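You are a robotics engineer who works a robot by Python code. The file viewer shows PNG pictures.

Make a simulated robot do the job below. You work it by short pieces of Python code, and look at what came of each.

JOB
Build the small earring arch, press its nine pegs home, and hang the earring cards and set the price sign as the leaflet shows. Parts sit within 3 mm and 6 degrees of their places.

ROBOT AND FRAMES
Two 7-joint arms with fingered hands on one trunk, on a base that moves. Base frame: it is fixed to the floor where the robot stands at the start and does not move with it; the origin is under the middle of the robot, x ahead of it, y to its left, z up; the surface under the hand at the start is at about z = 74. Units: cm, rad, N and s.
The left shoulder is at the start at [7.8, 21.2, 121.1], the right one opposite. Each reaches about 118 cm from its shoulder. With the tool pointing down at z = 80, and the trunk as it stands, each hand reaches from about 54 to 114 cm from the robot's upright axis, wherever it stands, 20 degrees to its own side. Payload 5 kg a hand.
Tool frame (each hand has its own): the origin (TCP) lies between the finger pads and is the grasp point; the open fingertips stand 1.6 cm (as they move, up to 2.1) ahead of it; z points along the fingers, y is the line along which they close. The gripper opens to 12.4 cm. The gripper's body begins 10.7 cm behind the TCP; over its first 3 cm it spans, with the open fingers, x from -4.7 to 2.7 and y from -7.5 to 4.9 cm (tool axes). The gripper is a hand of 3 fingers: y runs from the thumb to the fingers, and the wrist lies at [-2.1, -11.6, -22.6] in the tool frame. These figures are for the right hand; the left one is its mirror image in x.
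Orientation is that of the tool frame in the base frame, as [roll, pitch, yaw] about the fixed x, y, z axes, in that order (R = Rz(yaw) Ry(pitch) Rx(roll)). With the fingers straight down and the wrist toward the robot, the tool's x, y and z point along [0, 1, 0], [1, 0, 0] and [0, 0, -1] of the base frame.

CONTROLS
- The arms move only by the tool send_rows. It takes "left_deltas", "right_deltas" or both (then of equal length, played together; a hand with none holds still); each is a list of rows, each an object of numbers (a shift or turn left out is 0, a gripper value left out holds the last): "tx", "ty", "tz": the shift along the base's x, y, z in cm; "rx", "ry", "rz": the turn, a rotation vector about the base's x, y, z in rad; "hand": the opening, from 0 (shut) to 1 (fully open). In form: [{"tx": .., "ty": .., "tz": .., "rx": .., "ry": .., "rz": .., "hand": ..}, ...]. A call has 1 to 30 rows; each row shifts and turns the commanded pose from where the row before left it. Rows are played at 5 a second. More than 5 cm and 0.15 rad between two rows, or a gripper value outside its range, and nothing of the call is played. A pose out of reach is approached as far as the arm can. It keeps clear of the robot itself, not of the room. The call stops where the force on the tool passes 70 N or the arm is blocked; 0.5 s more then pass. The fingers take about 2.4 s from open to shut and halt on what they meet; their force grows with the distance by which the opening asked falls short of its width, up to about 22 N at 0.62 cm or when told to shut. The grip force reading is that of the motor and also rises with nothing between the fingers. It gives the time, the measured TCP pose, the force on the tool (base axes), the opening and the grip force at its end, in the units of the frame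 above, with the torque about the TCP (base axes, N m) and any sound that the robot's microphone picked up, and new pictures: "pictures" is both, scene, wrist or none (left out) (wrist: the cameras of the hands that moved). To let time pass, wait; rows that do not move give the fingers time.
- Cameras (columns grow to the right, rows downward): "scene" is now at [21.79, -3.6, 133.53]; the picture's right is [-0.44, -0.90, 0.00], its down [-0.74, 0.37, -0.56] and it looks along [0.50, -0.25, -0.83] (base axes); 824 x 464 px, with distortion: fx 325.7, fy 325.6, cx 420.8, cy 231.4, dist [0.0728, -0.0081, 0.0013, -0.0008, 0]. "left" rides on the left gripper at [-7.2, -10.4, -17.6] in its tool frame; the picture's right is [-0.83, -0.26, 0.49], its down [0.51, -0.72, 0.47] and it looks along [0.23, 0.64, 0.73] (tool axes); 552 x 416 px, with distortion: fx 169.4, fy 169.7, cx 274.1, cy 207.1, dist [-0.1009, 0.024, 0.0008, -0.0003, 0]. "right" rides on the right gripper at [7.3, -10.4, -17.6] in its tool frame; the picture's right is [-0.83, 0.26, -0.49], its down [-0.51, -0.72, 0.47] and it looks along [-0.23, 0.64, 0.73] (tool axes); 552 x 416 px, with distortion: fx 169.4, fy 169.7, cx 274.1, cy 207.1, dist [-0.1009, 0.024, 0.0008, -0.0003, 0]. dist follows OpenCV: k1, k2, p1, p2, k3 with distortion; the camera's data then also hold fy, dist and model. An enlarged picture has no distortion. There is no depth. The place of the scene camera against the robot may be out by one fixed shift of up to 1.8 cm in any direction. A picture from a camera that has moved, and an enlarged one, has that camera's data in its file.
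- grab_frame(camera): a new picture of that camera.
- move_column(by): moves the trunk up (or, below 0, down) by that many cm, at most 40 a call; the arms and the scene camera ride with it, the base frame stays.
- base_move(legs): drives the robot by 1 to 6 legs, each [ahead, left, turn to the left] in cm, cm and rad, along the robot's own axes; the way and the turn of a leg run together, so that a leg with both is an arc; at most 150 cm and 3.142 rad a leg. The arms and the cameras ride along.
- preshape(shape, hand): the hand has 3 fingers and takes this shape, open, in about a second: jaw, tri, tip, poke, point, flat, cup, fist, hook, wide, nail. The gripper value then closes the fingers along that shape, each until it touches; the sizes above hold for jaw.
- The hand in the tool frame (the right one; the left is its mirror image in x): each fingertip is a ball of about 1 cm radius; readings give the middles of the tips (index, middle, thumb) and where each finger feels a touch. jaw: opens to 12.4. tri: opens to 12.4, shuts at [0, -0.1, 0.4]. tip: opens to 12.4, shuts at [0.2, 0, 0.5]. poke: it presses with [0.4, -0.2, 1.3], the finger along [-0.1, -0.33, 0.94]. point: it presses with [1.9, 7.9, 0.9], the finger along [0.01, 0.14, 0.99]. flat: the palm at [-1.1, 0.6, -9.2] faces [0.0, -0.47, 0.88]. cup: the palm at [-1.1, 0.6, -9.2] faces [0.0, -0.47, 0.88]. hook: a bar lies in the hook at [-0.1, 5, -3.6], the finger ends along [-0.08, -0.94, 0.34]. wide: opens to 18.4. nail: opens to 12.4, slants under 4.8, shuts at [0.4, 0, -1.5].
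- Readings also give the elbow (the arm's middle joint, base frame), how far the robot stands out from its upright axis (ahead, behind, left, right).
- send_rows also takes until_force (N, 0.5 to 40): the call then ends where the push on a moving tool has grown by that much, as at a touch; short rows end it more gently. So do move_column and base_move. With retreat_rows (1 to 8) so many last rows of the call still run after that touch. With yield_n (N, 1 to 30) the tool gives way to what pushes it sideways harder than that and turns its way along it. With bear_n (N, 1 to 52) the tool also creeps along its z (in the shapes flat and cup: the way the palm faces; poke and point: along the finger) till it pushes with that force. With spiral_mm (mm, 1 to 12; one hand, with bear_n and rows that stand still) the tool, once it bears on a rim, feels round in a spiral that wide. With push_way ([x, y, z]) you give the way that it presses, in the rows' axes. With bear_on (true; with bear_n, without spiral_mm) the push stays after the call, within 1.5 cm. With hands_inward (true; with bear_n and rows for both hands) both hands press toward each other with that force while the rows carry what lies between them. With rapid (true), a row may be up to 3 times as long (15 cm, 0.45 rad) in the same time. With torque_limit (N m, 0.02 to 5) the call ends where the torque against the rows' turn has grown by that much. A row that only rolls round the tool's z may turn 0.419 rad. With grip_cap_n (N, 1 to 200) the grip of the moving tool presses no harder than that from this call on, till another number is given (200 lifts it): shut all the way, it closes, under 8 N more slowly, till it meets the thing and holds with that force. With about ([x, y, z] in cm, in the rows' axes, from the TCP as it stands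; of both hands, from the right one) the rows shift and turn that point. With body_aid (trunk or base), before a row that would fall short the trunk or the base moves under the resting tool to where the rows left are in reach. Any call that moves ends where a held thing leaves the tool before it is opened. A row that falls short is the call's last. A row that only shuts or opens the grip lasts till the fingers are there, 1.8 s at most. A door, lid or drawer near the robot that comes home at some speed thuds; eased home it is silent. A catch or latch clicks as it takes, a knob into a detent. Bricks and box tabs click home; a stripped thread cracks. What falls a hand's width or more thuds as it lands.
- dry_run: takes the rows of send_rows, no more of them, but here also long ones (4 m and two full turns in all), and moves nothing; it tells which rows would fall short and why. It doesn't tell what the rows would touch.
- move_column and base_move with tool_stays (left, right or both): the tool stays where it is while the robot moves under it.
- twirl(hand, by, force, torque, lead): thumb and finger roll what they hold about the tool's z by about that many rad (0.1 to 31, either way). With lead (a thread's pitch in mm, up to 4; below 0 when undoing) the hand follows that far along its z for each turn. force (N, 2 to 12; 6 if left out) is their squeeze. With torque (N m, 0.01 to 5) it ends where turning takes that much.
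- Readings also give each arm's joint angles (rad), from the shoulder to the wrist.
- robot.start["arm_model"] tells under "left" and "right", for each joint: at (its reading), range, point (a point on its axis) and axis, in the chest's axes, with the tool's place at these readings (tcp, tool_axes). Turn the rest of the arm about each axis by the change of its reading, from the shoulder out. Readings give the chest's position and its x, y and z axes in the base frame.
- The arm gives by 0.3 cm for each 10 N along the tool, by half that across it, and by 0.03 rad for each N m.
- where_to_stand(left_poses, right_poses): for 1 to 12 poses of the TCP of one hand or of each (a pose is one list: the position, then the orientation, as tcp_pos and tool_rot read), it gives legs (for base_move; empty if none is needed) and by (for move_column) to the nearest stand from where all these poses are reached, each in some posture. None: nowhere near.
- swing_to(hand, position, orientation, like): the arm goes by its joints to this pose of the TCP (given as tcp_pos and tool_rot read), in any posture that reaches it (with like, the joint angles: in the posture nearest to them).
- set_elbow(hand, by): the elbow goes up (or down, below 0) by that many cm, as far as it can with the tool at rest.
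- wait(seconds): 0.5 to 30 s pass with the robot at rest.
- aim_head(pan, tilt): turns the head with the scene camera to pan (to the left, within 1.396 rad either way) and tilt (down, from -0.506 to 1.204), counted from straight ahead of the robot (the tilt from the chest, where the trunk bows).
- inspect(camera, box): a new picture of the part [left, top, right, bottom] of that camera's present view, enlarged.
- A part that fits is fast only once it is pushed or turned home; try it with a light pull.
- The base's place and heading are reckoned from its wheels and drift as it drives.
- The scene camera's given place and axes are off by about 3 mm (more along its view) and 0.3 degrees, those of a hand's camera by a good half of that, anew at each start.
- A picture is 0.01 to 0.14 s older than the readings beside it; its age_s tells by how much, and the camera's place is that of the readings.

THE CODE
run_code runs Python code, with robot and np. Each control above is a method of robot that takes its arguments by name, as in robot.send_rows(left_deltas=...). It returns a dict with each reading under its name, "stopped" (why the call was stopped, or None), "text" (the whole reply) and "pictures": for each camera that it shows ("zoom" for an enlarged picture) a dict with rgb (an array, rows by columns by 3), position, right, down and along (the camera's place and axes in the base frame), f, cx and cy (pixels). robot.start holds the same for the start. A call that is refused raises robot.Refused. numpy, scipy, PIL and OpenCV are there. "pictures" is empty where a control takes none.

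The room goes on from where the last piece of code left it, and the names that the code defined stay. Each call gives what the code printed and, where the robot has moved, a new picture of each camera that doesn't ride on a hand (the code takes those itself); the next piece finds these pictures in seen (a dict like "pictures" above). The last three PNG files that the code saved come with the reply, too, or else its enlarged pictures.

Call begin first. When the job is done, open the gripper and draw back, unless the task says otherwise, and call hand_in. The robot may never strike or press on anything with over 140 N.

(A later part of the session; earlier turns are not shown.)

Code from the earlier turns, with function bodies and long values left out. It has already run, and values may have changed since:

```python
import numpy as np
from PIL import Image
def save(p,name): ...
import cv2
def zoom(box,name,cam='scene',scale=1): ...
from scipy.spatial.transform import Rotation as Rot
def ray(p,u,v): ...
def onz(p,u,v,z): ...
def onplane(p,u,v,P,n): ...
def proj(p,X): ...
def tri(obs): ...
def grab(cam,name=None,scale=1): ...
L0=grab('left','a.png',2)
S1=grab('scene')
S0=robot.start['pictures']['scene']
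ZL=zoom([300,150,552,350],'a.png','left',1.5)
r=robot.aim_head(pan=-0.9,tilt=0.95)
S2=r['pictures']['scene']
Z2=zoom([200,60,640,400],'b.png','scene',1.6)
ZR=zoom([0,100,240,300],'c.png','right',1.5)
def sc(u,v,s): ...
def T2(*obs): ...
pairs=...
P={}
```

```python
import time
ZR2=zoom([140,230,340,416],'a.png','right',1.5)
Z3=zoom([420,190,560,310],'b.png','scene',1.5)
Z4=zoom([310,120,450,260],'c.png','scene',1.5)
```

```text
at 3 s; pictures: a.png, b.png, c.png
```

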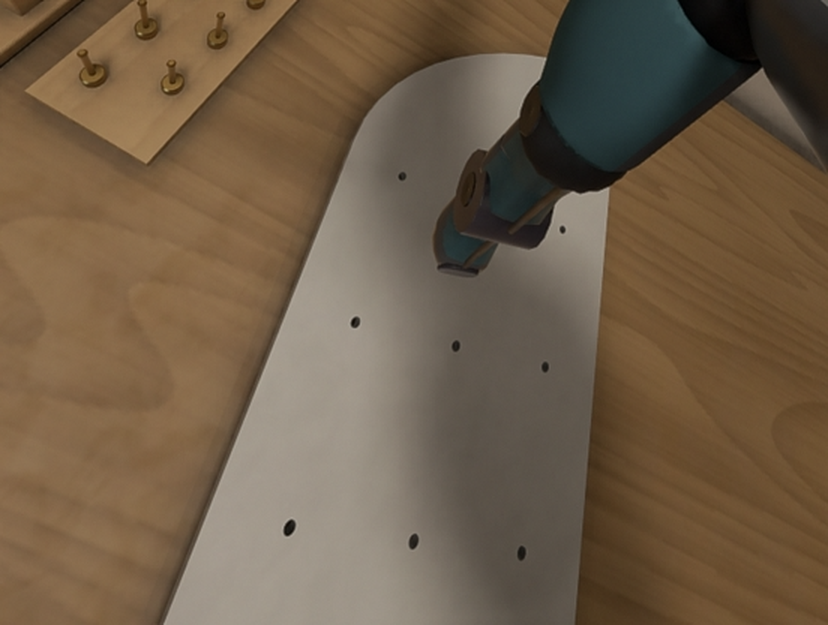

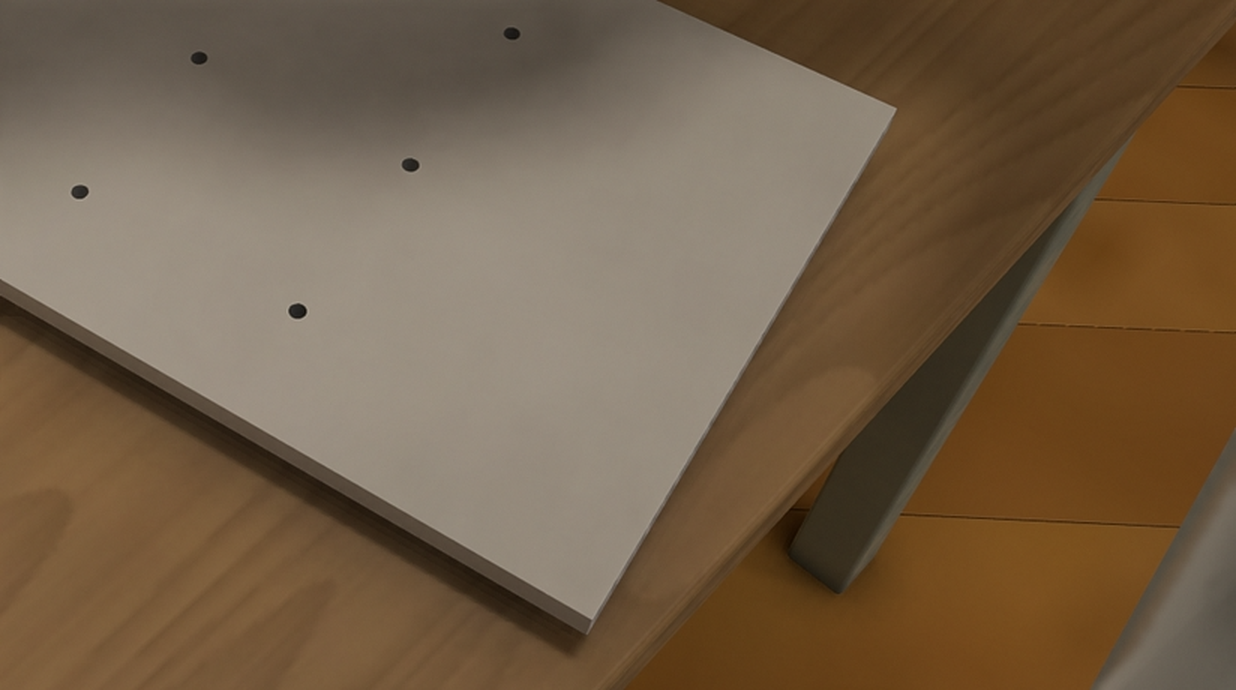

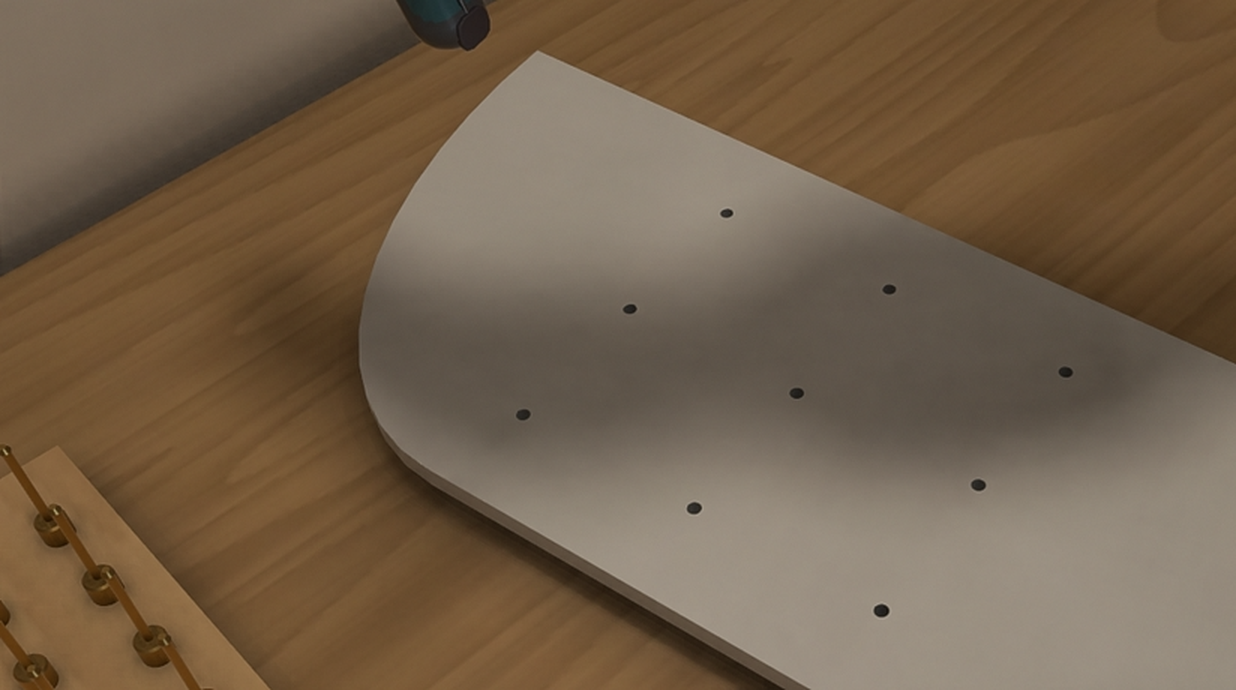

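```python
from scipy.optimize import least_squares
obs=[(Z2,1.6,k,uv) for k,uv in {'baseFR':(243,451),'baseNR':(340,571),'blockFL':(238,377),'blockFR':(321,325),'blockNL':(354,528),'pegL0':(245,341),'pegR0':(299,329),'leaffoot':(296,662),'slotFR':(242,501)}.items()]
holesR={'h00':(402,176),'h02':(562,229),'h10':(355,322),'h11':(456,346),'h12':(545,367),'h20':(289,527),'h21':(413,541),'h22':(521,553)}
holesS={'h00':(523,414),'h01':(630,309),'h02':(726,213),'h10':(694,508),'h11':(797,393),'h12':(889,289),'h20':(881,610),'h21':(978,485),'h22':(1065,372)}
def shifted(p,s):
    q=dict(p);q['position']=np.array(p['position'])+s;return q
def res(s):
    out=[]
    for p,scl,k,uv in obs:
        o,d=ray(shifted(p,s),*sc(*uv,scl)); v=P[k]-o; out+=list(v-d*(v@d))
    for k in holesR:
        X,e=T2((ZR2,1.5,*holesR[k]),(shifted(Z4,s),1.5,*holesS[k])); out+=e
    return np.array(out+list(0.1*s))
sol=least_squares(res,np.zeros(3),diff_step=None,x_scale=1,method='lm',epsfcn=1e-2) if False else None
from scipy.optimize import minimize
sol=minimize(lambda s:(res(s)**2).sum(),np.zeros(3)+.3,method='Nelder-Mead');SH=sol.x;print(SH,np.abs(res(SH)).max())
for k in holesR:
    X,e=T2((ZR2,1.5,*holesR[k]),(shifted(Z4,SH),1.5,*holesS[k]));P[k]=X;print(k,X.round(2),e)
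zt=np.mean([P[k][2] for k in holesR])
for k,(p,uv) in {'BL':(Z3,(593,620)),'BR':(Z3,(896,109)),'TR':(Z4,(538,51)),'arc1':(Z4,(360,340)),'arc2':(Z4,(402,205)),'arc3':(Z4,(432,472))}.items():
    P['p'+k]=onz(shifted(p,SH),*sc(*uv,1.5),zt);print(k,P['p'+k].round(2))
o,d=ray(shifted(Z3,SH),*sc(588,634,1.5));t=np.dot(P['pBL'][:2]-o[:2],d[:2])/np.dot(d[:2],d[:2]);print('BL lower',o+d*t)
print('leaflet', [onz(shifted(S1,SH),u,v,74).round(1) for u,v in [(220,309),(436,395)]])
A=onz(shifted(S1,SH),436,395,74);B=onz(shifted(S1,SH),220,309,74);n=(B-A)/np.linalg.norm(B-A)
print('leaf top right',onplane(shifted(S1,SH),482,230,A,n))
print('table',[onz(shifted(S2,SH),u,v,74).round(1) for u,v in [(446,69),(630,159),(360,455)]],[onz(shifted(S1,SH),u,v,74).round(1) for u,v in [(357,120),(191,318)]])
```

```text
[ 1.367 -0.503 -0.548] 0.21887099116118147
h00 [ 60.61 -35.53  77.8 ] [0.0, 0.0]
h02 [ 61.96 -51.1   77.74] [0.037, 0.037]
h10 [ 51.16 -36.34  77.78] [0.004, 0.004]
h11 [ 51.82 -44.18  77.73] [0.003, 0.003]
h12 [ 52.48 -51.95  77.76] [0.02, 0.02]
h20 [ 41.71 -37.15  77.79] [0.003, 0.003]
h21 [ 42.35 -44.94  77.76] [0.012, 0.012]
h22 [ 43.01 -52.75  77.76] [0.019, 0.019]
BL [ 27.29 -33.65  77.76]
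BR [ 29.4  -58.69  77.76]
TR [ 78.09 -54.42  77.76]
arc1 [ 69.73 -34.05  77.76]
arc2 [ 74.92 -41.53  77.76]
arc3 [ 61.41 -30.71  77.76]
BL lower [ 27.28  -33.65   76.694]
leaflet [array([38.5, 43.8, 74. ]), array([33.9,  1.5, 74. ])]
leaf top right [ 46.551   0.126 103.205]
table [array([ 82.7, -98.3,  74. ]), array([ 19.5, -91.5,  74. ]), array([29.3, -3.1, 74. ])] [array([99. , 39.7, 74. ]), array([35.9, 47.7, 74. ])]
at 3 s; pictures: none, as the robot has not moved
```

```python
r=robot.move_column(by=15)
print(r['text'])
d=robot.dry_run(left_deltas=[{'tz':10}]); print(d)
d=robot.where_to_stand(right_poses=[[54,-54,77,-2.0,0,0.0]]); print(d)
```

```text
t: 5.6
left_tcp_pos: [69.36, 18.84, 117.09]
left_tool_rot: [-3.139, -0.003, 1.568]
left_wrist_force: [-0.5, 0.5, 0.1]
left_moment: [0.01, 0.02, -0.03]
left_opening: 12.35
left_grip_force: 0.0
left_shape: jaw
left_fingertips: [[-0.93, 7.1, 0.38], [1.65, 7.06, 0.5], [-0.01, -7.21, 0.15]]
left_joint angles: [0.951, 0.517, -0.436, 1.979, 0.557, -1.852, 0.586]
left_elbow: [33.53, 43.47, 109.96]
right_tcp_pos: [61.89, -31.66, 118.94]
right_tool_rot: [-3.138, -0.001, 1.572]
right_wrist_force: [0.5, 0.0, 0.8]
right_moment: [0.02, -0.03, 0.0]
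right_opening: 12.36
right_grip_force: 0.1
right_shape: jaw
right_fingertips: [[0.88, 7.1, 0.45], [-1.61, 7.27, 0.54], [-0.01, -7.2, 0.15]]
right_joint angles: [1.107, 1.133, -0.731, 2.131, -2.124, 1.489, -2.335]
right_elbow: [20.91, -63.73, 126.28]
trunk travel left (down, up): [-55.6, 0.8]
robot x, y, heading: [-0.25, 0.33, 0.002]
stands out: [78.9, 26.0, 52.5, 72.9]
chest position: [-0.75, 0.05, 137.4]
chest axes: [[0.9882, 0.0001, -0.1534], [-0.0001, 1.0, 0.0001], [0.1534, -0.0001, 0.9882]]
head pan, tilt: [-0.899, 0.951]
{'stopped': None, 'text': 'every row is in reach\nleft fingertips at the last pose, as now bent (base frame): [[76.3, 18.1, 126.9], [76.3, 20.6, 126.8], [62.0, 19.0, 127.1]]', 'every row is in reach': '', 'left fingertips at the last pose, as now bent (base frame)': [[76.3, 18.1, 126.9], [76.3, 20.6, 126.8], [62.0, 19.0, 127.1]], 'pictures': {}}
{'stopped': None, 'text': 'legs: []\nby: -10.0', 'legs': [], 'by': -10.0, 'pictures': {}}
at 6 s; pictures: scene
```

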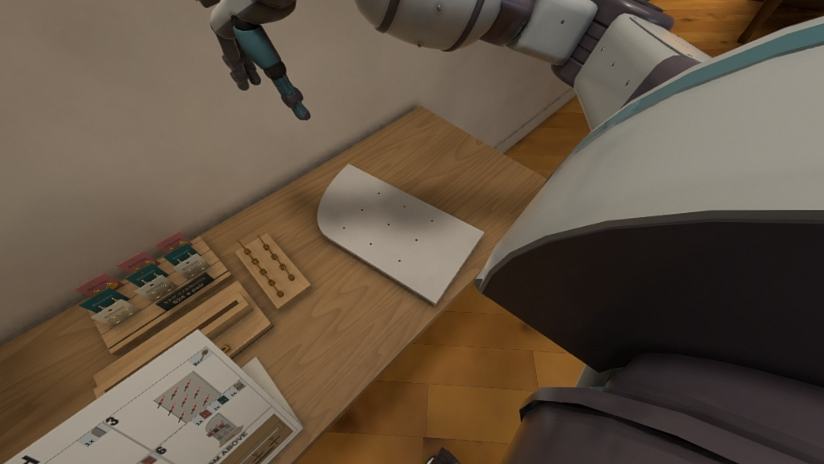

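```python
ims=[]
for pan,tilt in [(1.39,0.6),(-1.39,0.6),(0,1.2),(0,0.3)]:
    r=robot.aim_head(pan=pan,tilt=tilt); ims.append(r['pictures']['scene']['rgb'])
Image.fromarray(np.vstack([np.hstack(ims[:2]),np.hstack(ims[2:])])).save('a.png')
```

```text
at 15 s; pictures: scene, a.png
```

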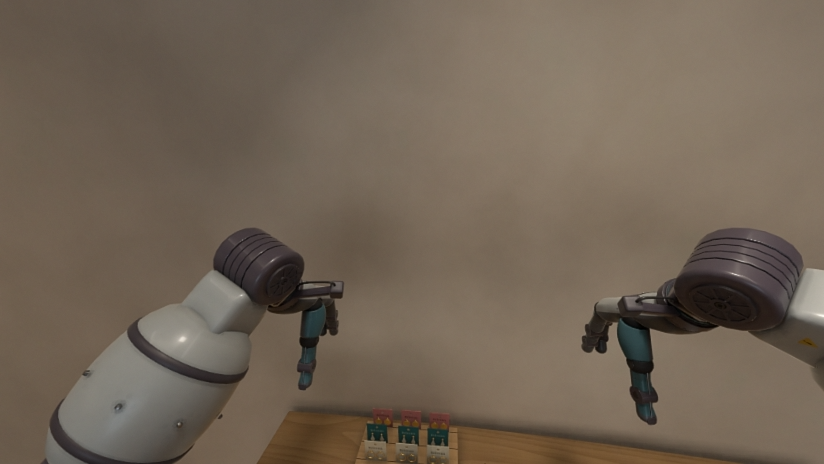

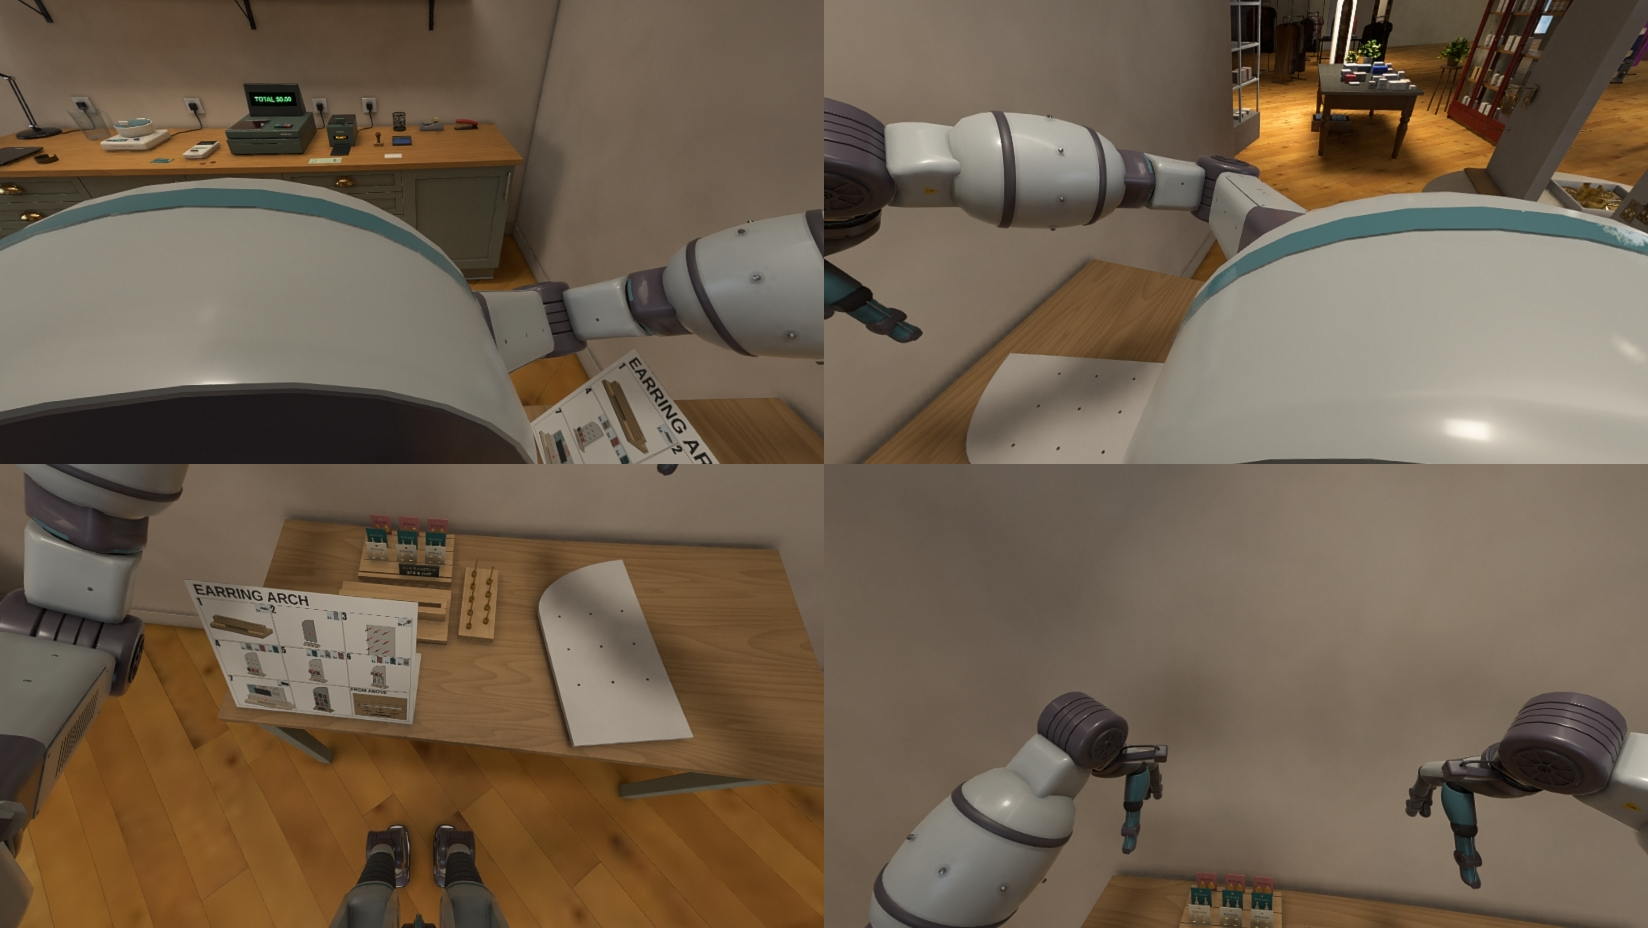

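```python
last=r
AM=robot.start['arm_model']
def upd(r):
    global last
    if 'left_tcp_pos' in r: last=r
    return r
def pose(h,r=None):
    r=r or last
    return np.array(r[h+'_tcp_pos'],float),Rot.from_euler('xyz',r[h+'_tool_rot']).as_matrix()
def eul(R): return [float(a) for a in Rot.from_matrix(R).as_euler('xyz')]
def frame(z,y):
    z=np.array(z,float);z/=np.linalg.norm(z);y=np.array(y,float);y-=z*(y@z);y/=np.linalg.norm(y)
    return np.stack([np.cross(y,z),y,z],1)
def Rv(v): return Rot.from_rotvec(np.array(v,float)).as_matrix()
def Rz(deg): return Rv([0,0,np.radians(deg)])
def fk(h,q,cp=None,ca=None):
    m=AM[h];R=np.eye(3);t=np.zeros(3);pts=[]
    for i in range(7):
        p=np.array(m['point'][i]);a=np.array(m['axis'][i]);a=a/np.linalg.norm(a)
        pts.append(R@p+t)
        Ri=Rv(a*(q[i]-m['at'][i])); t=t+R@(p-Ri@p); R=R@Ri
    tcp=R@np.array(m['tcp'])+t; Rt=R@np.array(m['tool_axes']).T
    cp=np.array(last['chest position'] if cp is None else cp);C=np.array(last['chest axes'] if ca is None else ca).T
    return C@tcp+cp,C@Rt,np.array(pts)@C.T+cp
for h in ['left','right']:
    a,b,c=fk(h,last[h+'_joint angles']);print(a,pose(h)[0],c[3],last[h+'_elbow'])
def rows_to(p0,R0,p1,R1,step=3.0,astep=0.1,n=None):
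    dp=np.array(p1)-p0; w=Rot.from_matrix(R1@R0.T).as_rotvec()
    if n is None: n=max(1,int(np.ceil(max(np.linalg.norm(dp)/step,np.linalg.norm(w)/astep))))
    return [dict(tx=dp[0]/n,ty=dp[1]/n,tz=dp[2]/n,rx=w[0]/n,ry=w[1]/n,rz=w[2]/n) for i in range(n)]
def fl(rows): return [{k:float(v) for k,v in r.items()} for r in rows]
def brief(h,r=None):
    r=r or last
    s=f"{h[0].upper()} p{np.round(r[h+'_tcp_pos'],2)} rot{np.round(r[h+'_tool_rot'],3)} F{r[h+'_wrist_force']} M{r[h+'_moment']} op{r[h+'_opening']} gf{r[h+'_grip_force']} q{np.round(r[h+'_joint angles'],2)}"
    if r.get('stopped'): s+=' STOP:'+str(r['stopped'])
    for k in r:
        if ('touch' in k and h in k) or 'sound' in k or 'heard' in k: s+=f' {k}:{r[k]}'
    print(s)
def send(h,rows,**kw):
    return upd(robot.send_rows(**{h+'_deltas':fl(rows)},**kw))
def move(h,p=None,R=None,step=3.0,astep=0.1,hand=None,quiet=False,**kw):
    p0,R0=pose(h); p=p0 if p is None else np.array(p,float); R=R0 if R is None else R
    rows=rows_to(p0,R0,p,R,step,astep)
    if hand is not None:
        for x in rows: x['hand']=hand
    for i in range(0,len(rows),30):
        r=send(h,rows[i:i+30],**kw)
        if r['stopped']: break
    if not quiet or r['stopped']: brief(h)
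    return r
def grip(h,v,n=1,**kw):
    r=send(h,[{'hand':v}]+[{}]*(n-1),**kw); return r
r=upd(robot.aim_head(pan=-0.3,tilt=0.45))
r=upd(robot.preshape(shape='tip',hand='right'))
for v in [0.45,0.25,0.1,0.04,0.0]:
    r=grip('right',v,3); print(v,r['right_opening'],r['right_fingertips'],r['right_grip_force'])
print(r['text'])
grab('right','a.png',2)
```

```text
[ 69.124  19.054 117.356] [ 69.26  19.01 117.26] [ 33.584  43.628 110.129] [33.74, 43.42, 110.02]
[ 61.636 -31.619 119.226] [ 61.73 -31.7  119.15] [ 20.838 -63.416 126.567] [20.7, -63.75, 126.84]
0.45 5.65 [[0.0, 3.8, 0.51], [-1.33, -0.38, -5.69], [0.03, -3.82, 0.42]] 0.0
0.25 3.03 [[0.1, 2.5, 0.57], [-1.33, -0.38, -5.69], [-0.08, -2.64, 0.26]] 0.0
0.1 1.17 [[0.37, 1.43, 0.53], [-1.26, -0.49, -5.69], [-0.04, -1.59, 0.3]] 0.0
0.04 0.55 [[0.22, 1.27, 0.48], [-1.26, -0.42, -5.67], [0.0, -1.36, 0.34]] 0.1
0.0 0.0 [[0.39, 0.62, 0.51], [-1.27, -0.49, -6.45], [-0.18, -0.68, 0.32]] 21.8
t: 24.9
left_tcp_pos: [69.26, 19.01, 117.26]
left_tool_rot: [3.141, -0.003, 1.568]
left_wrist_force: [0.9, 0.5, 0.7]
left_mean force: [0.14, -0.03, -0.05]
left_moment: [-0.01, -0.03, -0.01]
left_opening: 12.35
left_grip_force: 0.0
left_shape: jaw
left_fingertips: [[-0.93, 7.1, 0.38], [1.65, 7.06, 0.5], [-0.01, -7.21, 0.15]]
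left_joint angles: [0.951, 0.518, -0.436, 1.979, 0.557, -1.852, 0.586]
left_elbow: [33.74, 43.42, 110.02]
right_tcp_pos: [61.73, -31.7, 119.15]
right_tool_rot: [3.141, -0.003, 1.572]
right_wrist_force: [-0.1, -0.5, 0.6]
right_mean force: [0.13, -0.04, 0.1]
right_moment: [-0.03, 0.0, 0.02]
right_opening: 0.0
right_grip_force: 21.8
right_shape: tip
right_fingertips: [[0.39, 0.62, 0.51], [-1.27, -0.49, -6.45], [-0.18, -0.68, 0.32]]
right_joint angles: [1.108, 1.134, -0.73, 2.131, -2.124, 1.489, -2.334]
right_elbow: [20.7, -63.75, 126.84]
right joints allow a turn about the tool's z of: [5.411, -0.524]
trunk travel left (down, up): [-55.6, 0.8]
robot x, y, heading: [-0.25, 0.33, 0.002]
stands out: [78.8, 26.0, 52.6, 72.9]
chest position: [-0.99, 0.09, 137.61]
chest axes: [[0.9885, 0.0, -0.1513], [0.0, 1.0, 0.0], [0.1513, 0.0, 0.9885]]
head pan, tilt: [-0.298, 0.449]
at 25 s; pictures: scene, a.png
```

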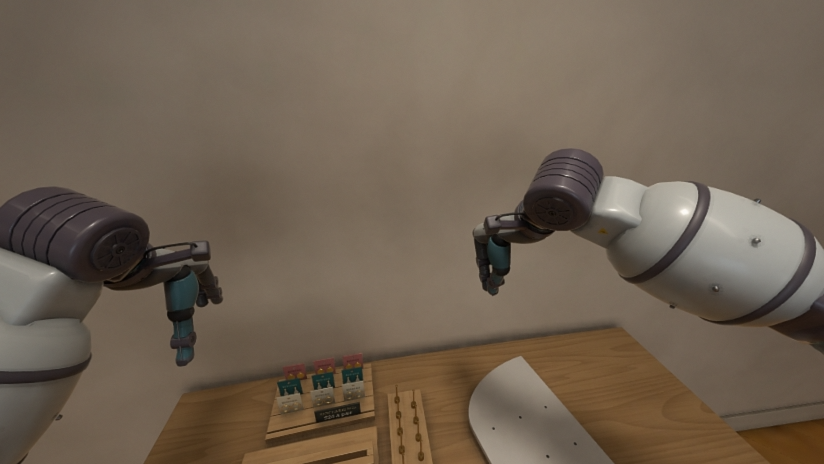

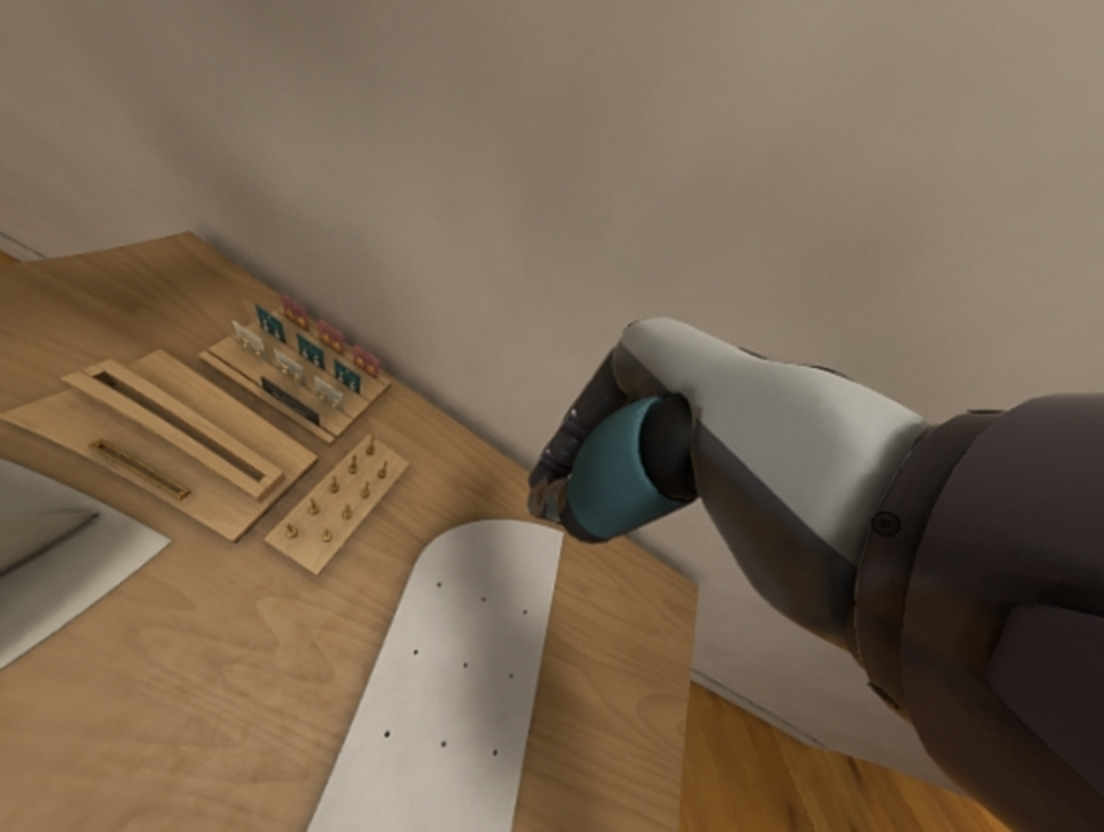

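```python
p,R=pose('right')
W=np.array([-2.1,-11.6,-22.6])
def about_wrist(h,Rn,shift=(0,0,0)):
    p,R=pose(h); w=W*np.array([1 if h=='right' else -1,1,1])
    return p+R@w-Rn@w+np.array(shift)
Rn=Rz(-140)@R
pn=about_wrist('right',Rn,(-15,-45,0))
rows=rows_to(p,R,pn,Rn,4,0.12);print(len(rows),robot.dry_run(right_deltas=fl(rows))['text'])
move('right',pn,Rn,4,0.12)
pb=grab('right','a.png',2)
```

```text
21 every row is in reach
right fingertips at the last pose, as now bent (base frame): [[27.5, -88.7, 118.7], [27.2, -86.6, 125.7], [28.1, -87.4, 118.9]]
R p[ 27.7  -87.8  119.17] rot[ 3.138  0.005 -0.875] F[0.1, -0.6, 0.4] M[-0.04, 0.01, -0.01] op0.0 gf21.7 q[ 0.88  1.93 -0.94  1.67 -1.82  1.8  -0.9 ]
at 30 s; pictures: scene, a.png
```

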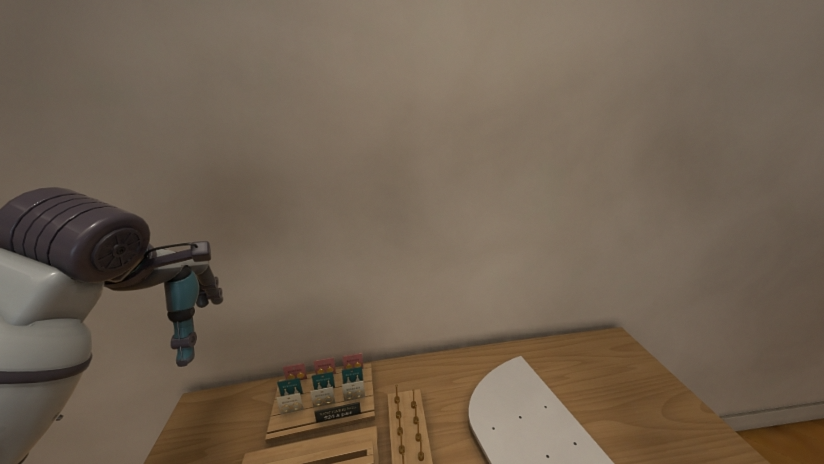

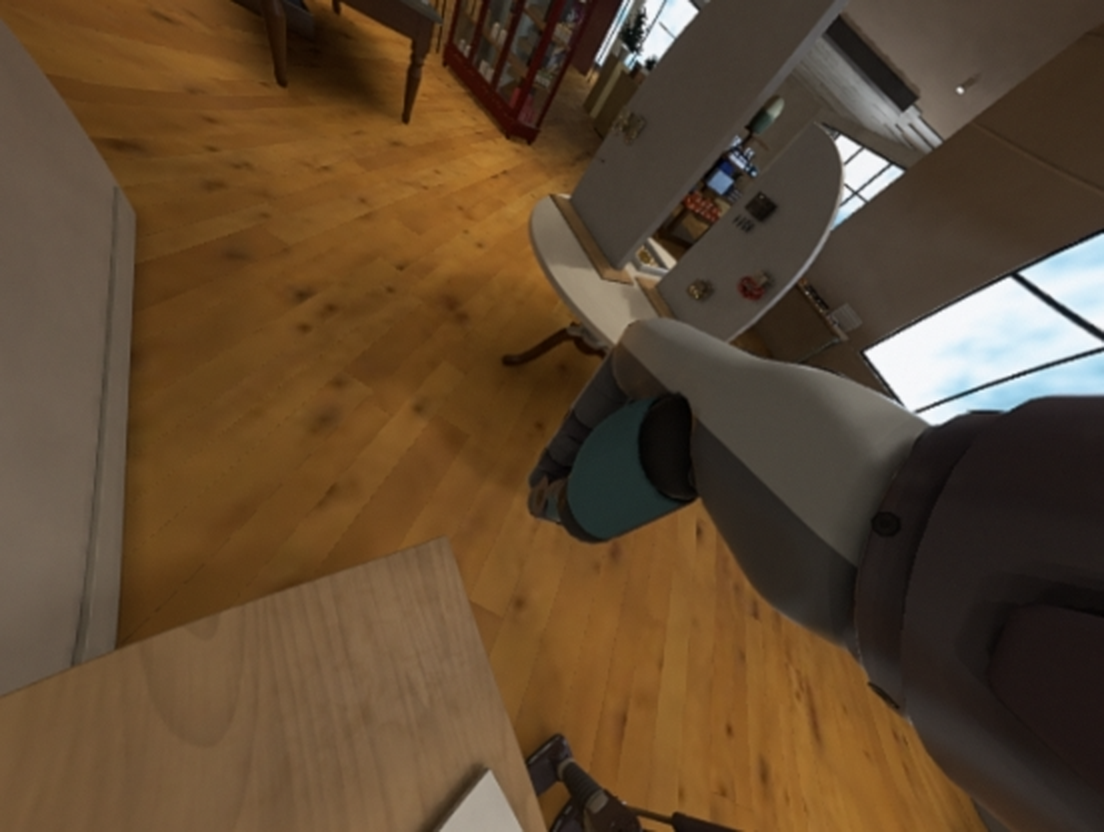

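```python
for uv in [(510,362),(900,760),(700,700),(980,815)]: print('floor',onz(pb,uv[0]/2,uv[1]/2,0).round(0))
for uv in [(530,225),(560,295),(600,340)]: print('round',onz(pb,uv[0]/2,uv[1]/2,75).round(0))
print('corner',onz(pb,222,268,74))
Rh=frame([1,0,0],[0,-1,0])
p,R=pose('right')
mid=Rz(0)@frame([0,0,-1],[0,-1,0])
for pp,RR in [((58,-52,118),mid),((62,-32,118),frame([1,0.5,-0.3],[0.5,-1,0]))]:
    move('right',pp,RR,4,0.12)
r=upd(robot.aim_head(pan=-0.45,tilt=0.5))
```

```text
floor [ -74. -167.    0.]
floor [-204.  164.    0.]
floor [-78.  28.   0.]
floor [-246.  224.    0.]
round [ -54. -183.   75.]
round [ -45. -146.   75.]
round [ -51. -126.   75.]
corner [ 20.605 -90.732  74.   ]
R p[ 58.48 -51.98 119.17] rot[ 3.14  -0.013  0.002] F[1.1, 0.1, 3.1] M[0.08, 0.19, -0.02] op0.0 gf21.5 q[-0.47  2.15  0.42  1.94 -1.74  1.55 -0.87]
R p[ 60.58 -37.19 117.6 ] rot[-3.036 -0.99   0.273] F[-0.1, -0.6, -1.1] M[0.03, 0.01, 0.03] op0.0 gf21.7 q[-0.62  1.83  0.45  2.4  -2.86  1.22 -0.08]
at 37 s; pictures: scene
```

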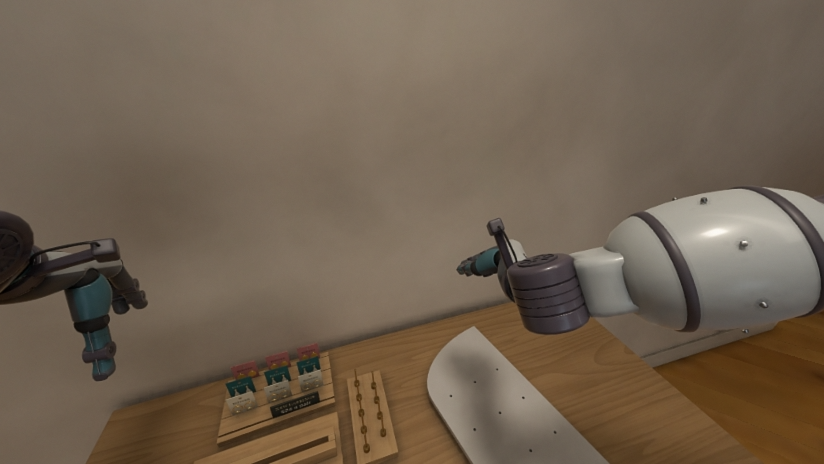

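```python
def ik(h,p,R,seed,cp=None,ca=None,w=0.02):
    lo,hi=np.array(AM[h]['range']).T
    seed=np.clip(np.array(seed,float),lo+1e-3,hi-1e-3)
    def f(q):
        a,b,_=fk(h,q,cp,ca)
        return np.r_[(a-p)/20,Rot.from_matrix(b@R.T).as_rotvec(),w*0.1*(q-seed)]
    s=least_squares(f,seed,bounds=(lo,hi),max_nfev=60)
    return s.x,np.linalg.norm(s.fun[:6])
def iks(h,p,R,cp=None,ca=None,n=14,show=True):
    lo,hi=np.array(AM[h]['range']).T; rng=np.random.default_rng(0); out=[]
    for i in range(n):
        seed=np.array([rng.uniform(0,1.6),rng.uniform(0.1,1.5),rng.uniform(-1.2,0.8),1.8,rng.uniform(-2.5,2.5),rng.choice([-1,1])*1.0,rng.uniform(-2.5,2.5)])
        q,e=ik(h,np.array(p,float),R,seed,cp,ca)
        if e<0.01:
            m=np.min(np.minimum(q-lo,hi-q)); pts=fk(h,q,cp,ca)[2]; out.append((m,q,pts[3],pts[5]))
    out.sort(key=lambda x:-x[0])
    if show:
        for m,q,e,wv in out[:show if isinstance(show,int) and show>1 else 6]: print(' m%.2f'%m,q.round(2),'elb',e.round(0),'wr',wv.round(0))
    return out
def swing(h,p,R,like=None):
    kw={} if like is None else {'like':[float(x) for x in like]}
    r=upd(robot.swing_to(hand=h,position=[float(x) for x in p],orientation=eul(R),**kw)); brief(h); return r
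Rdown=frame([0,0,-1],[1,0,0])
swing('right',(62,-32,120),Rdown,[1.107,1.133,-0.731,2.131,-2.124,1.489,-2.335])
r=upd(robot.base_move(legs=[[-40,-35,0]]));print(r['robot x, y, heading'],r['stopped']);brief('left');brief('right')
r=upd(robot.aim_head(pan=0,tilt=0.6))
```

```text
R p[ 62.02 -31.88 120.14] rot[3.139 0.    1.568] F[-0.2, 0.4, -0.6] M[-0.04, 0.01, -0.02] op0.0 gf22.4 q[ 1.12  1.13 -0.73  2.12 -2.12  1.5  -2.34]
[-40.94, -35.69, -0.003] None
L p[ 28.54 -17.27 117.4 ] rot[ 3.139 -0.003  1.563] F[0.1, -0.6, 0.2] M[0.01, -0.03, 0.01] op12.39 gf0.2 q[ 0.95  0.52 -0.44  1.98  0.56 -1.85  0.59]
R p[ 20.87 -68.05 120.04] rot[ 3.14  -0.002  1.562] F[-0.1, 0.5, -0.1] M[0.0, -0.02, 0.0] op0.0 gf21.8 q[ 1.12  1.13 -0.73  2.12 -2.12  1.5  -2.34]
at 49 s; pictures: scene
```

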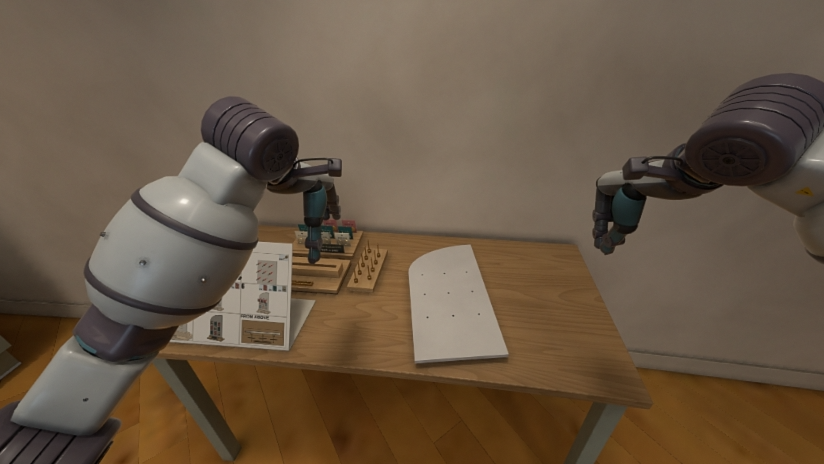

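```python
CH={}
def logch(): 
    CH[last['trunk travel left (down, up)'][0]]=(np.array(last['chest position'])-np.r_[last['robot x, y, heading'][:2],0],last['chest axes']); print(last['trunk travel left (down, up)'],CH[last['trunk travel left (down, up)'][0]][0],np.degrees(np.arcsin(last['chest axes'][2][0])).round(1))
logch()
for by in [-10,-10,-10]:
    r=upd(robot.move_column(by=by));logch();print(r['stopped'],r['left_tcp_pos'],r['right_tcp_pos'],r['left_elbow'])
r=upd(robot.aim_head(pan=-0.1,tilt=-0.1));S3=r['pictures']['scene'];print(S3['position'])
uv=proj(S3,[[45,-45,76]])[0];print(uv)
zoom([uv[0]-90,uv[1]-50,uv[0]+90,uv[1]+50],'a.png',scale=1.5);
```

```text
[-55.5, 0.8] [ -0.79   0.06 137.57] 8.7
[-45.5, 10.8] [  4.84   0.08 127.19] 25.0
None [28.64, -17.24, 107.49] [21.0, -68.09, 109.97] [-2.85, 5.67, 96.07]
[-35.5, 20.8] [  7.05  -0.03 117.26] 32.3
None [28.57, -17.16, 97.41] [21.01, -68.1, 99.99] [-1.63, 6.22, 85.8]
[-25.5, 30.8] [  8.85   0.01 107.96] 37.1
None [28.55, -17.22, 87.39] [21.05, -68.05, 90.07] [-0.68, 7.64, 76.28]
[-12.   -36.92 129.21]
[433.482 628.139]
Traceback (most recent call last):
  File "code16", line 10, in <module>
    zoom([uv[0]-90,uv[1]-50,uv[0]+90,uv[1]+50],'a.png',scale=1.5);
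    ~~~~^^^^^^^^^^^^^^^^^^^^^^^^^^^^^^^^^^^^^^^^^^^^^^^^^^^^^^^^^
  File "code3", line 4, in zoom
    r=robot.inspect(camera=cam,box=[int(b) for b in box]); z=r['pictures']['zoom']
Refused: 578 is not a number from 0 to 464
at 56 s; pictures: scene
```

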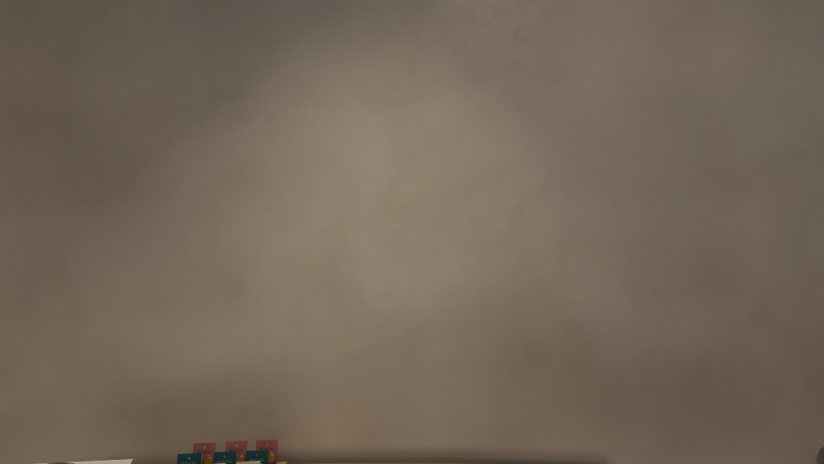

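```python
def aim(X):
    c=np.array(last['chest position']); hd=last['robot x, y, heading'][2]
    v=np.array(X,float)-(c+np.array([15,0,14]))
    pan=np.arctan2(v[1],v[0])-hd; tilt=np.arctan2(-v[2],np.hypot(v[0],v[1]))
    r=upd(robot.aim_head(pan=float(np.clip(pan,-1.39,1.39)),tilt=float(np.clip(tilt,-0.5,1.2)))); return r['pictures']['scene']
SZ={'scene':(824,464),'left':(552,416),'right':(552,416)}
def look(cam,X,half,name=None,scale=1.5,p=None):
    p=p or grab(cam); Wd,Hh=SZ[cam]
    if cam=='scene': p=shifted(p,SHW())
    u,v=proj(p,[X])[0]; hw=half; hh=half*Hh/Wd
    box=[np.clip(u-hw,0,Wd-8),np.clip(v-hh,0,Hh-8),np.clip(u+hw,8,Wd),np.clip(v+hh,8,Hh)]
    z=robot.inspect(camera=cam,box=[int(round(b)) for b in box])['pictures']['zoom']
    if cam=='scene': z=shifted(z,SHW())
    if name:
        im=Image.fromarray(z['rgb']); im.resize((int(im.width*scale),int(im.height*scale)),Image.LANCZOS).save(name)
    return z
def SHW(): return Rz(np.degrees(last['robot x, y, heading'][2]))@SH
aim((45,-45,76))
move('right',(10,-56,88),Rdown)
move('right',(10,-56,64),Rdown,until_force=8)
U1=look('right',(45,-45,75),90,'a.png',2)
```

```text
R p[ 15.57 -61.88  89.04] rot[-3.14   0.     1.569] F[0.5, -0.1, 0.3] M[-0.01, -0.03, 0.03] op0.0 gf22.1 q[ 1.44  1.18 -0.54  2.51 -2.11  1.67 -2.1 ]
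R p[ 15.49 -61.56  88.18] rot[-3.138  0.     1.571] F[0.7, 0.5, -0.7] M[0.0, 0.02, 0.0] op0.0 gf21.9 q[ 1.42  1.18 -0.55  2.51 -2.13  1.66 -2.09]
at 59 s; pictures: scene, a.png
```

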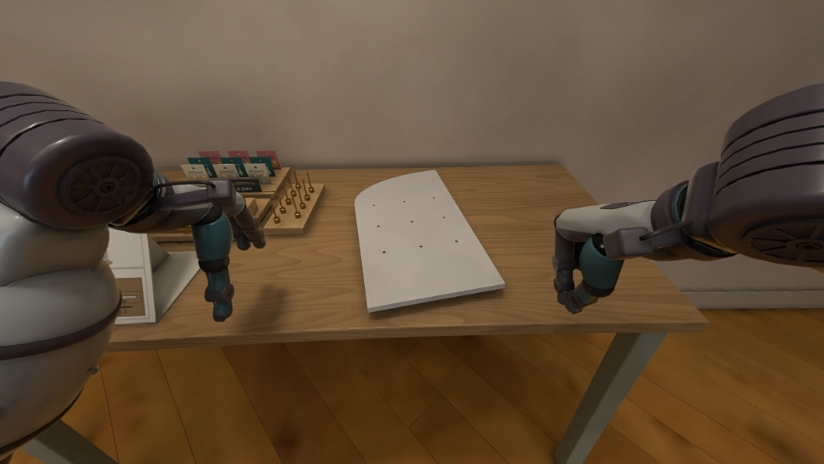

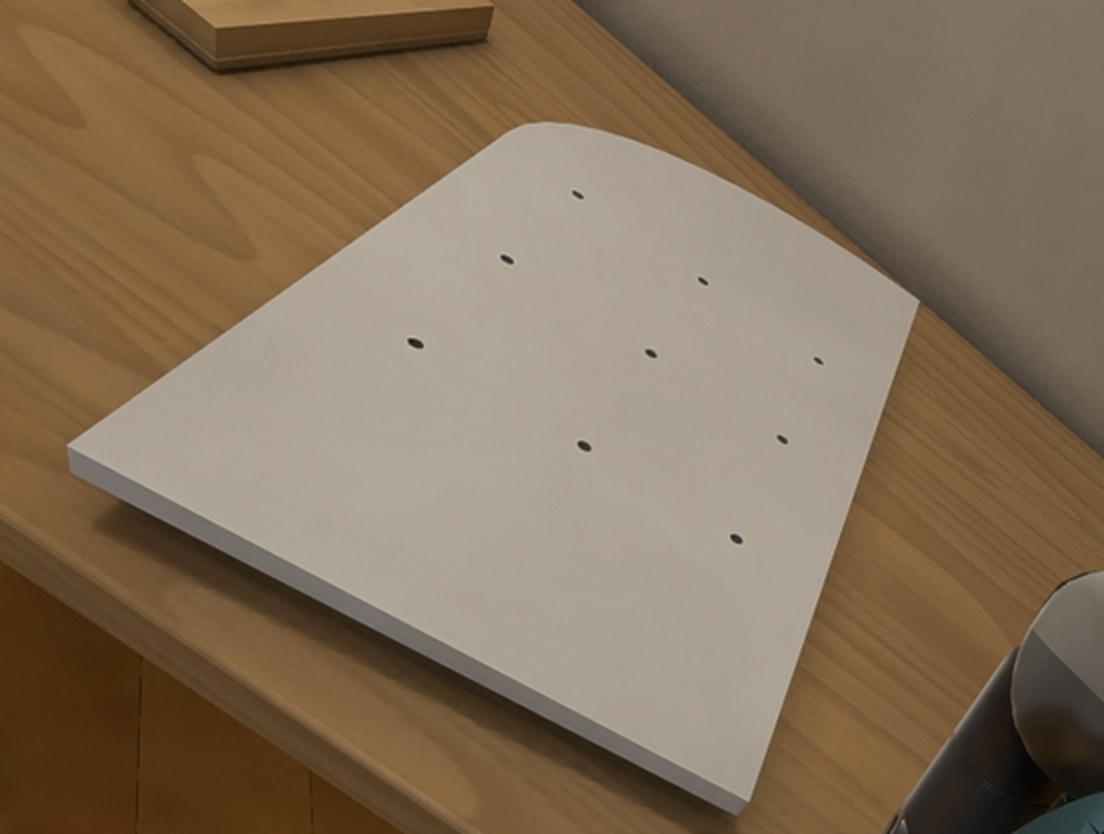

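```python
def move(h,p=None,R=None,step=3.0,astep=0.1,hand=None,quiet=False,check=True,**kw):
    p0,R0=pose(h); p=p0 if p is None else np.array(p,float); R=R0 if R is None else R
    rows=rows_to(p0,R0,p,R,step,astep)
    if hand is not None:
        for x in rows: x['hand']=hand
    if check and len(rows)<=30 and (np.linalg.norm(p-p0)>2 or len(rows)>1):
        t=robot.dry_run(**{h+'_deltas':fl(rows)})['text']
        if not t.startswith('every row'): raise RuntimeError('not in reach: '+t)
    for i in range(0,len(rows),30):
        r=send(h,rows[i:i+30],**kw)
        if r['stopped']: break
    e=np.linalg.norm(pose(h)[0]-p)
    if e>0.5 and not r['stopped']: print('  off by',(pose(h)[0]-p).round(2))
    if not quiet or r['stopped']: brief(h)
    return r
r=upd(robot.base_move(legs=[[-12,0,0]]));print(r['robot x, y, heading'],r['stopped'])
move('right',(10,-60,88),Rdown)
move('right',(9,-57,63),Rdown)
U1=look('right',(45,-45,75),90,'a.png',2)
```

```text
[-52.65, -35.41, -0.008] None
R p[  9.97 -60.18  87.95] rot[-3.136 -0.001  1.57 ] F[0.6, 0.2, 0.8] M[0.0, 0.03, 0.02] op0.0 gf21.9 q[ 1.5   1.04 -0.63  2.36 -2.19  1.69 -2.17]
R p[  8.99 -56.97  63.17] rot[3.138 0.002 1.571] F[-0.1, 0.0, -0.3] M[-0.01, 0.03, -0.03] op0.0 gf22.3 q[ 1.13  1.   -0.87  2.28 -2.71  1.35 -2.07]
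at 64 s; pictures: scene, a.png
```

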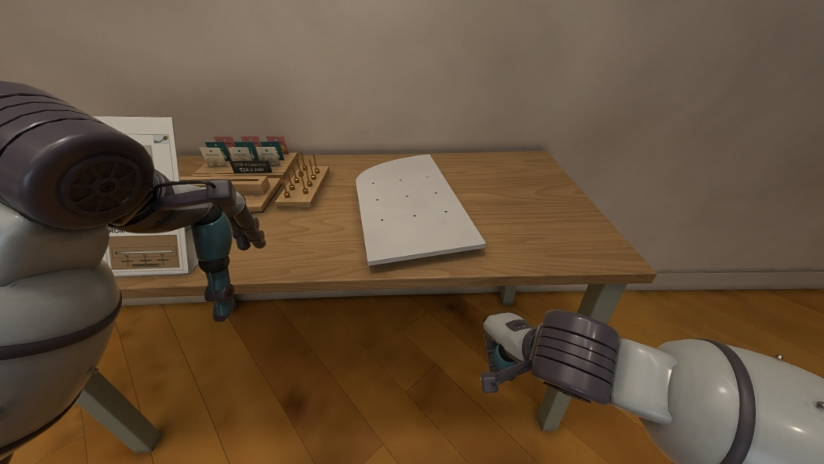

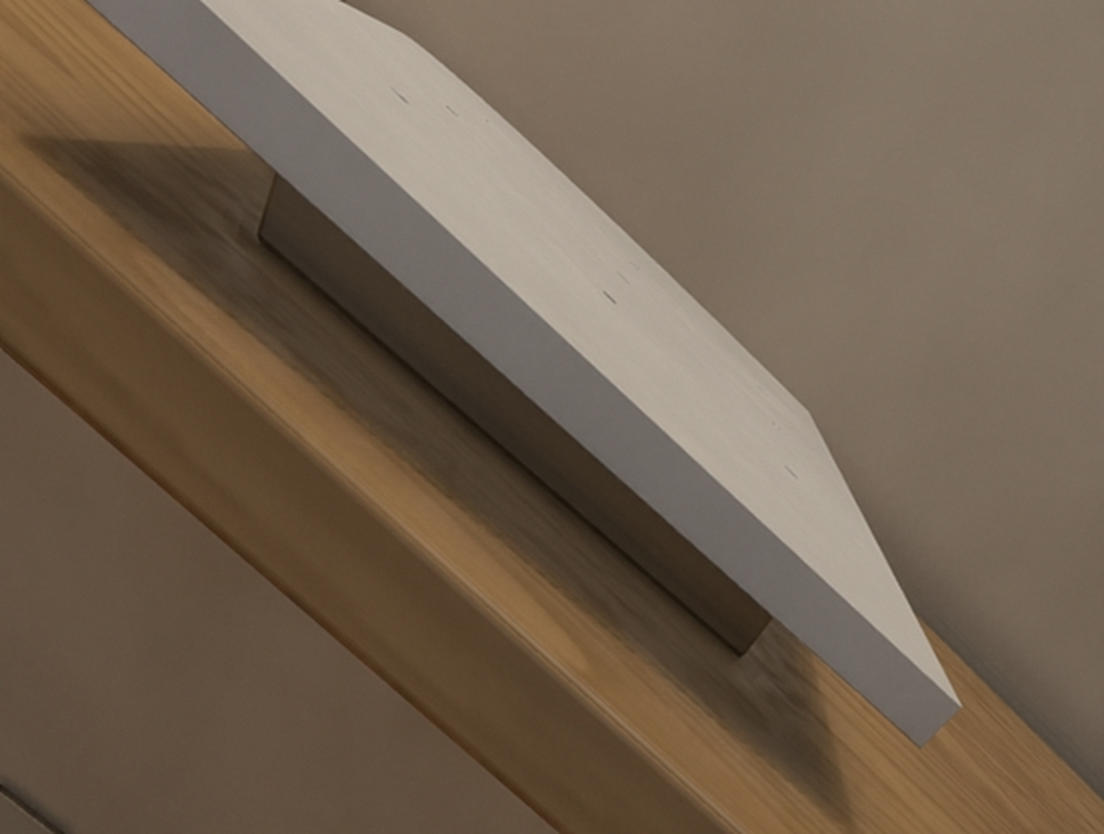

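```python
for uv in [(259,238),(741,657)]: print(onz(U1,*sc(*uv,2),74))
print(onz(U1,*sc(962,707,2),77.76), onz(U1,*sc(922,748,2),76.56))
move('right',(12,-106,64),Rz(50)@Rdown)
U2=look('right',(50,-50,75),100,'a.png',2)
```

```text
[ 35.576 -37.316  74.   ]
[ 37.125 -55.45   74.   ]
[ 29.055 -59.624  77.76 ] [ 29.288 -59.716  76.56 ]
Traceback (most recent call last):
  File "code19", line 4, in <module>
    move('right',(12,-106,64),Rz(50)@Rdown)
    ~~~~^^^^^^^^^^^^^^^^^^^^^^^^^^^^^^^^^^^
  File "code18", line 9, in move
    if not t.startswith('every row'): raise RuntimeError('not in reach: '+t)
                                      ^^^^^^^^^^^^^^^^^^^^^^^^^^^^^^^^^^^^^^
RuntimeError: not in reach: right hand would fall short: row 9, 10, 11, 12, 13, 14, 15, 16, 17 (row 9: joint 7 at its end (1 is at the shoulder); short by 1.8 cm and 0.035 rad; another posture of the arm reaches the last pose; with body_aid the robot looks for a place from which the rows are in reach)
right fingertips at the last pose, as now bent (base frame): [[12.0, -105.1, 63.5], [12.7, -106.9, 71.1], [11.6, -106.5, 63.7]]
at 64 s; pictures: scene
```

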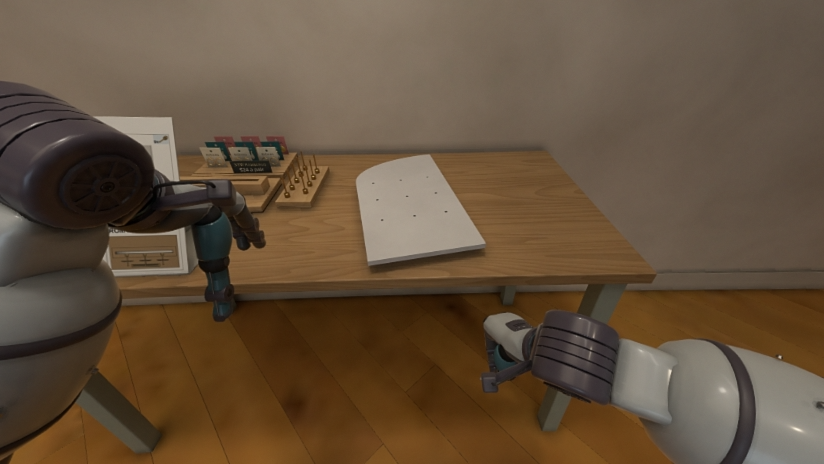

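```python
move('right',(7,-104,62),Rz(12)@Rdown)
U2=look('right',(50,-50,75),90,'a.png',2)
```

```text
R p[   6.99 -103.88   62.14] rot[ 3.133 -0.002  1.782] F[0.8, 0.0, -0.3] M[0.02, 0.02, 0.02] op0.0 gf21.8 q[-0.14  2.2  -0.44  1.63 -1.9  -0.42 -2.4 ]
at 70 s; pictures: scene, a.png
```

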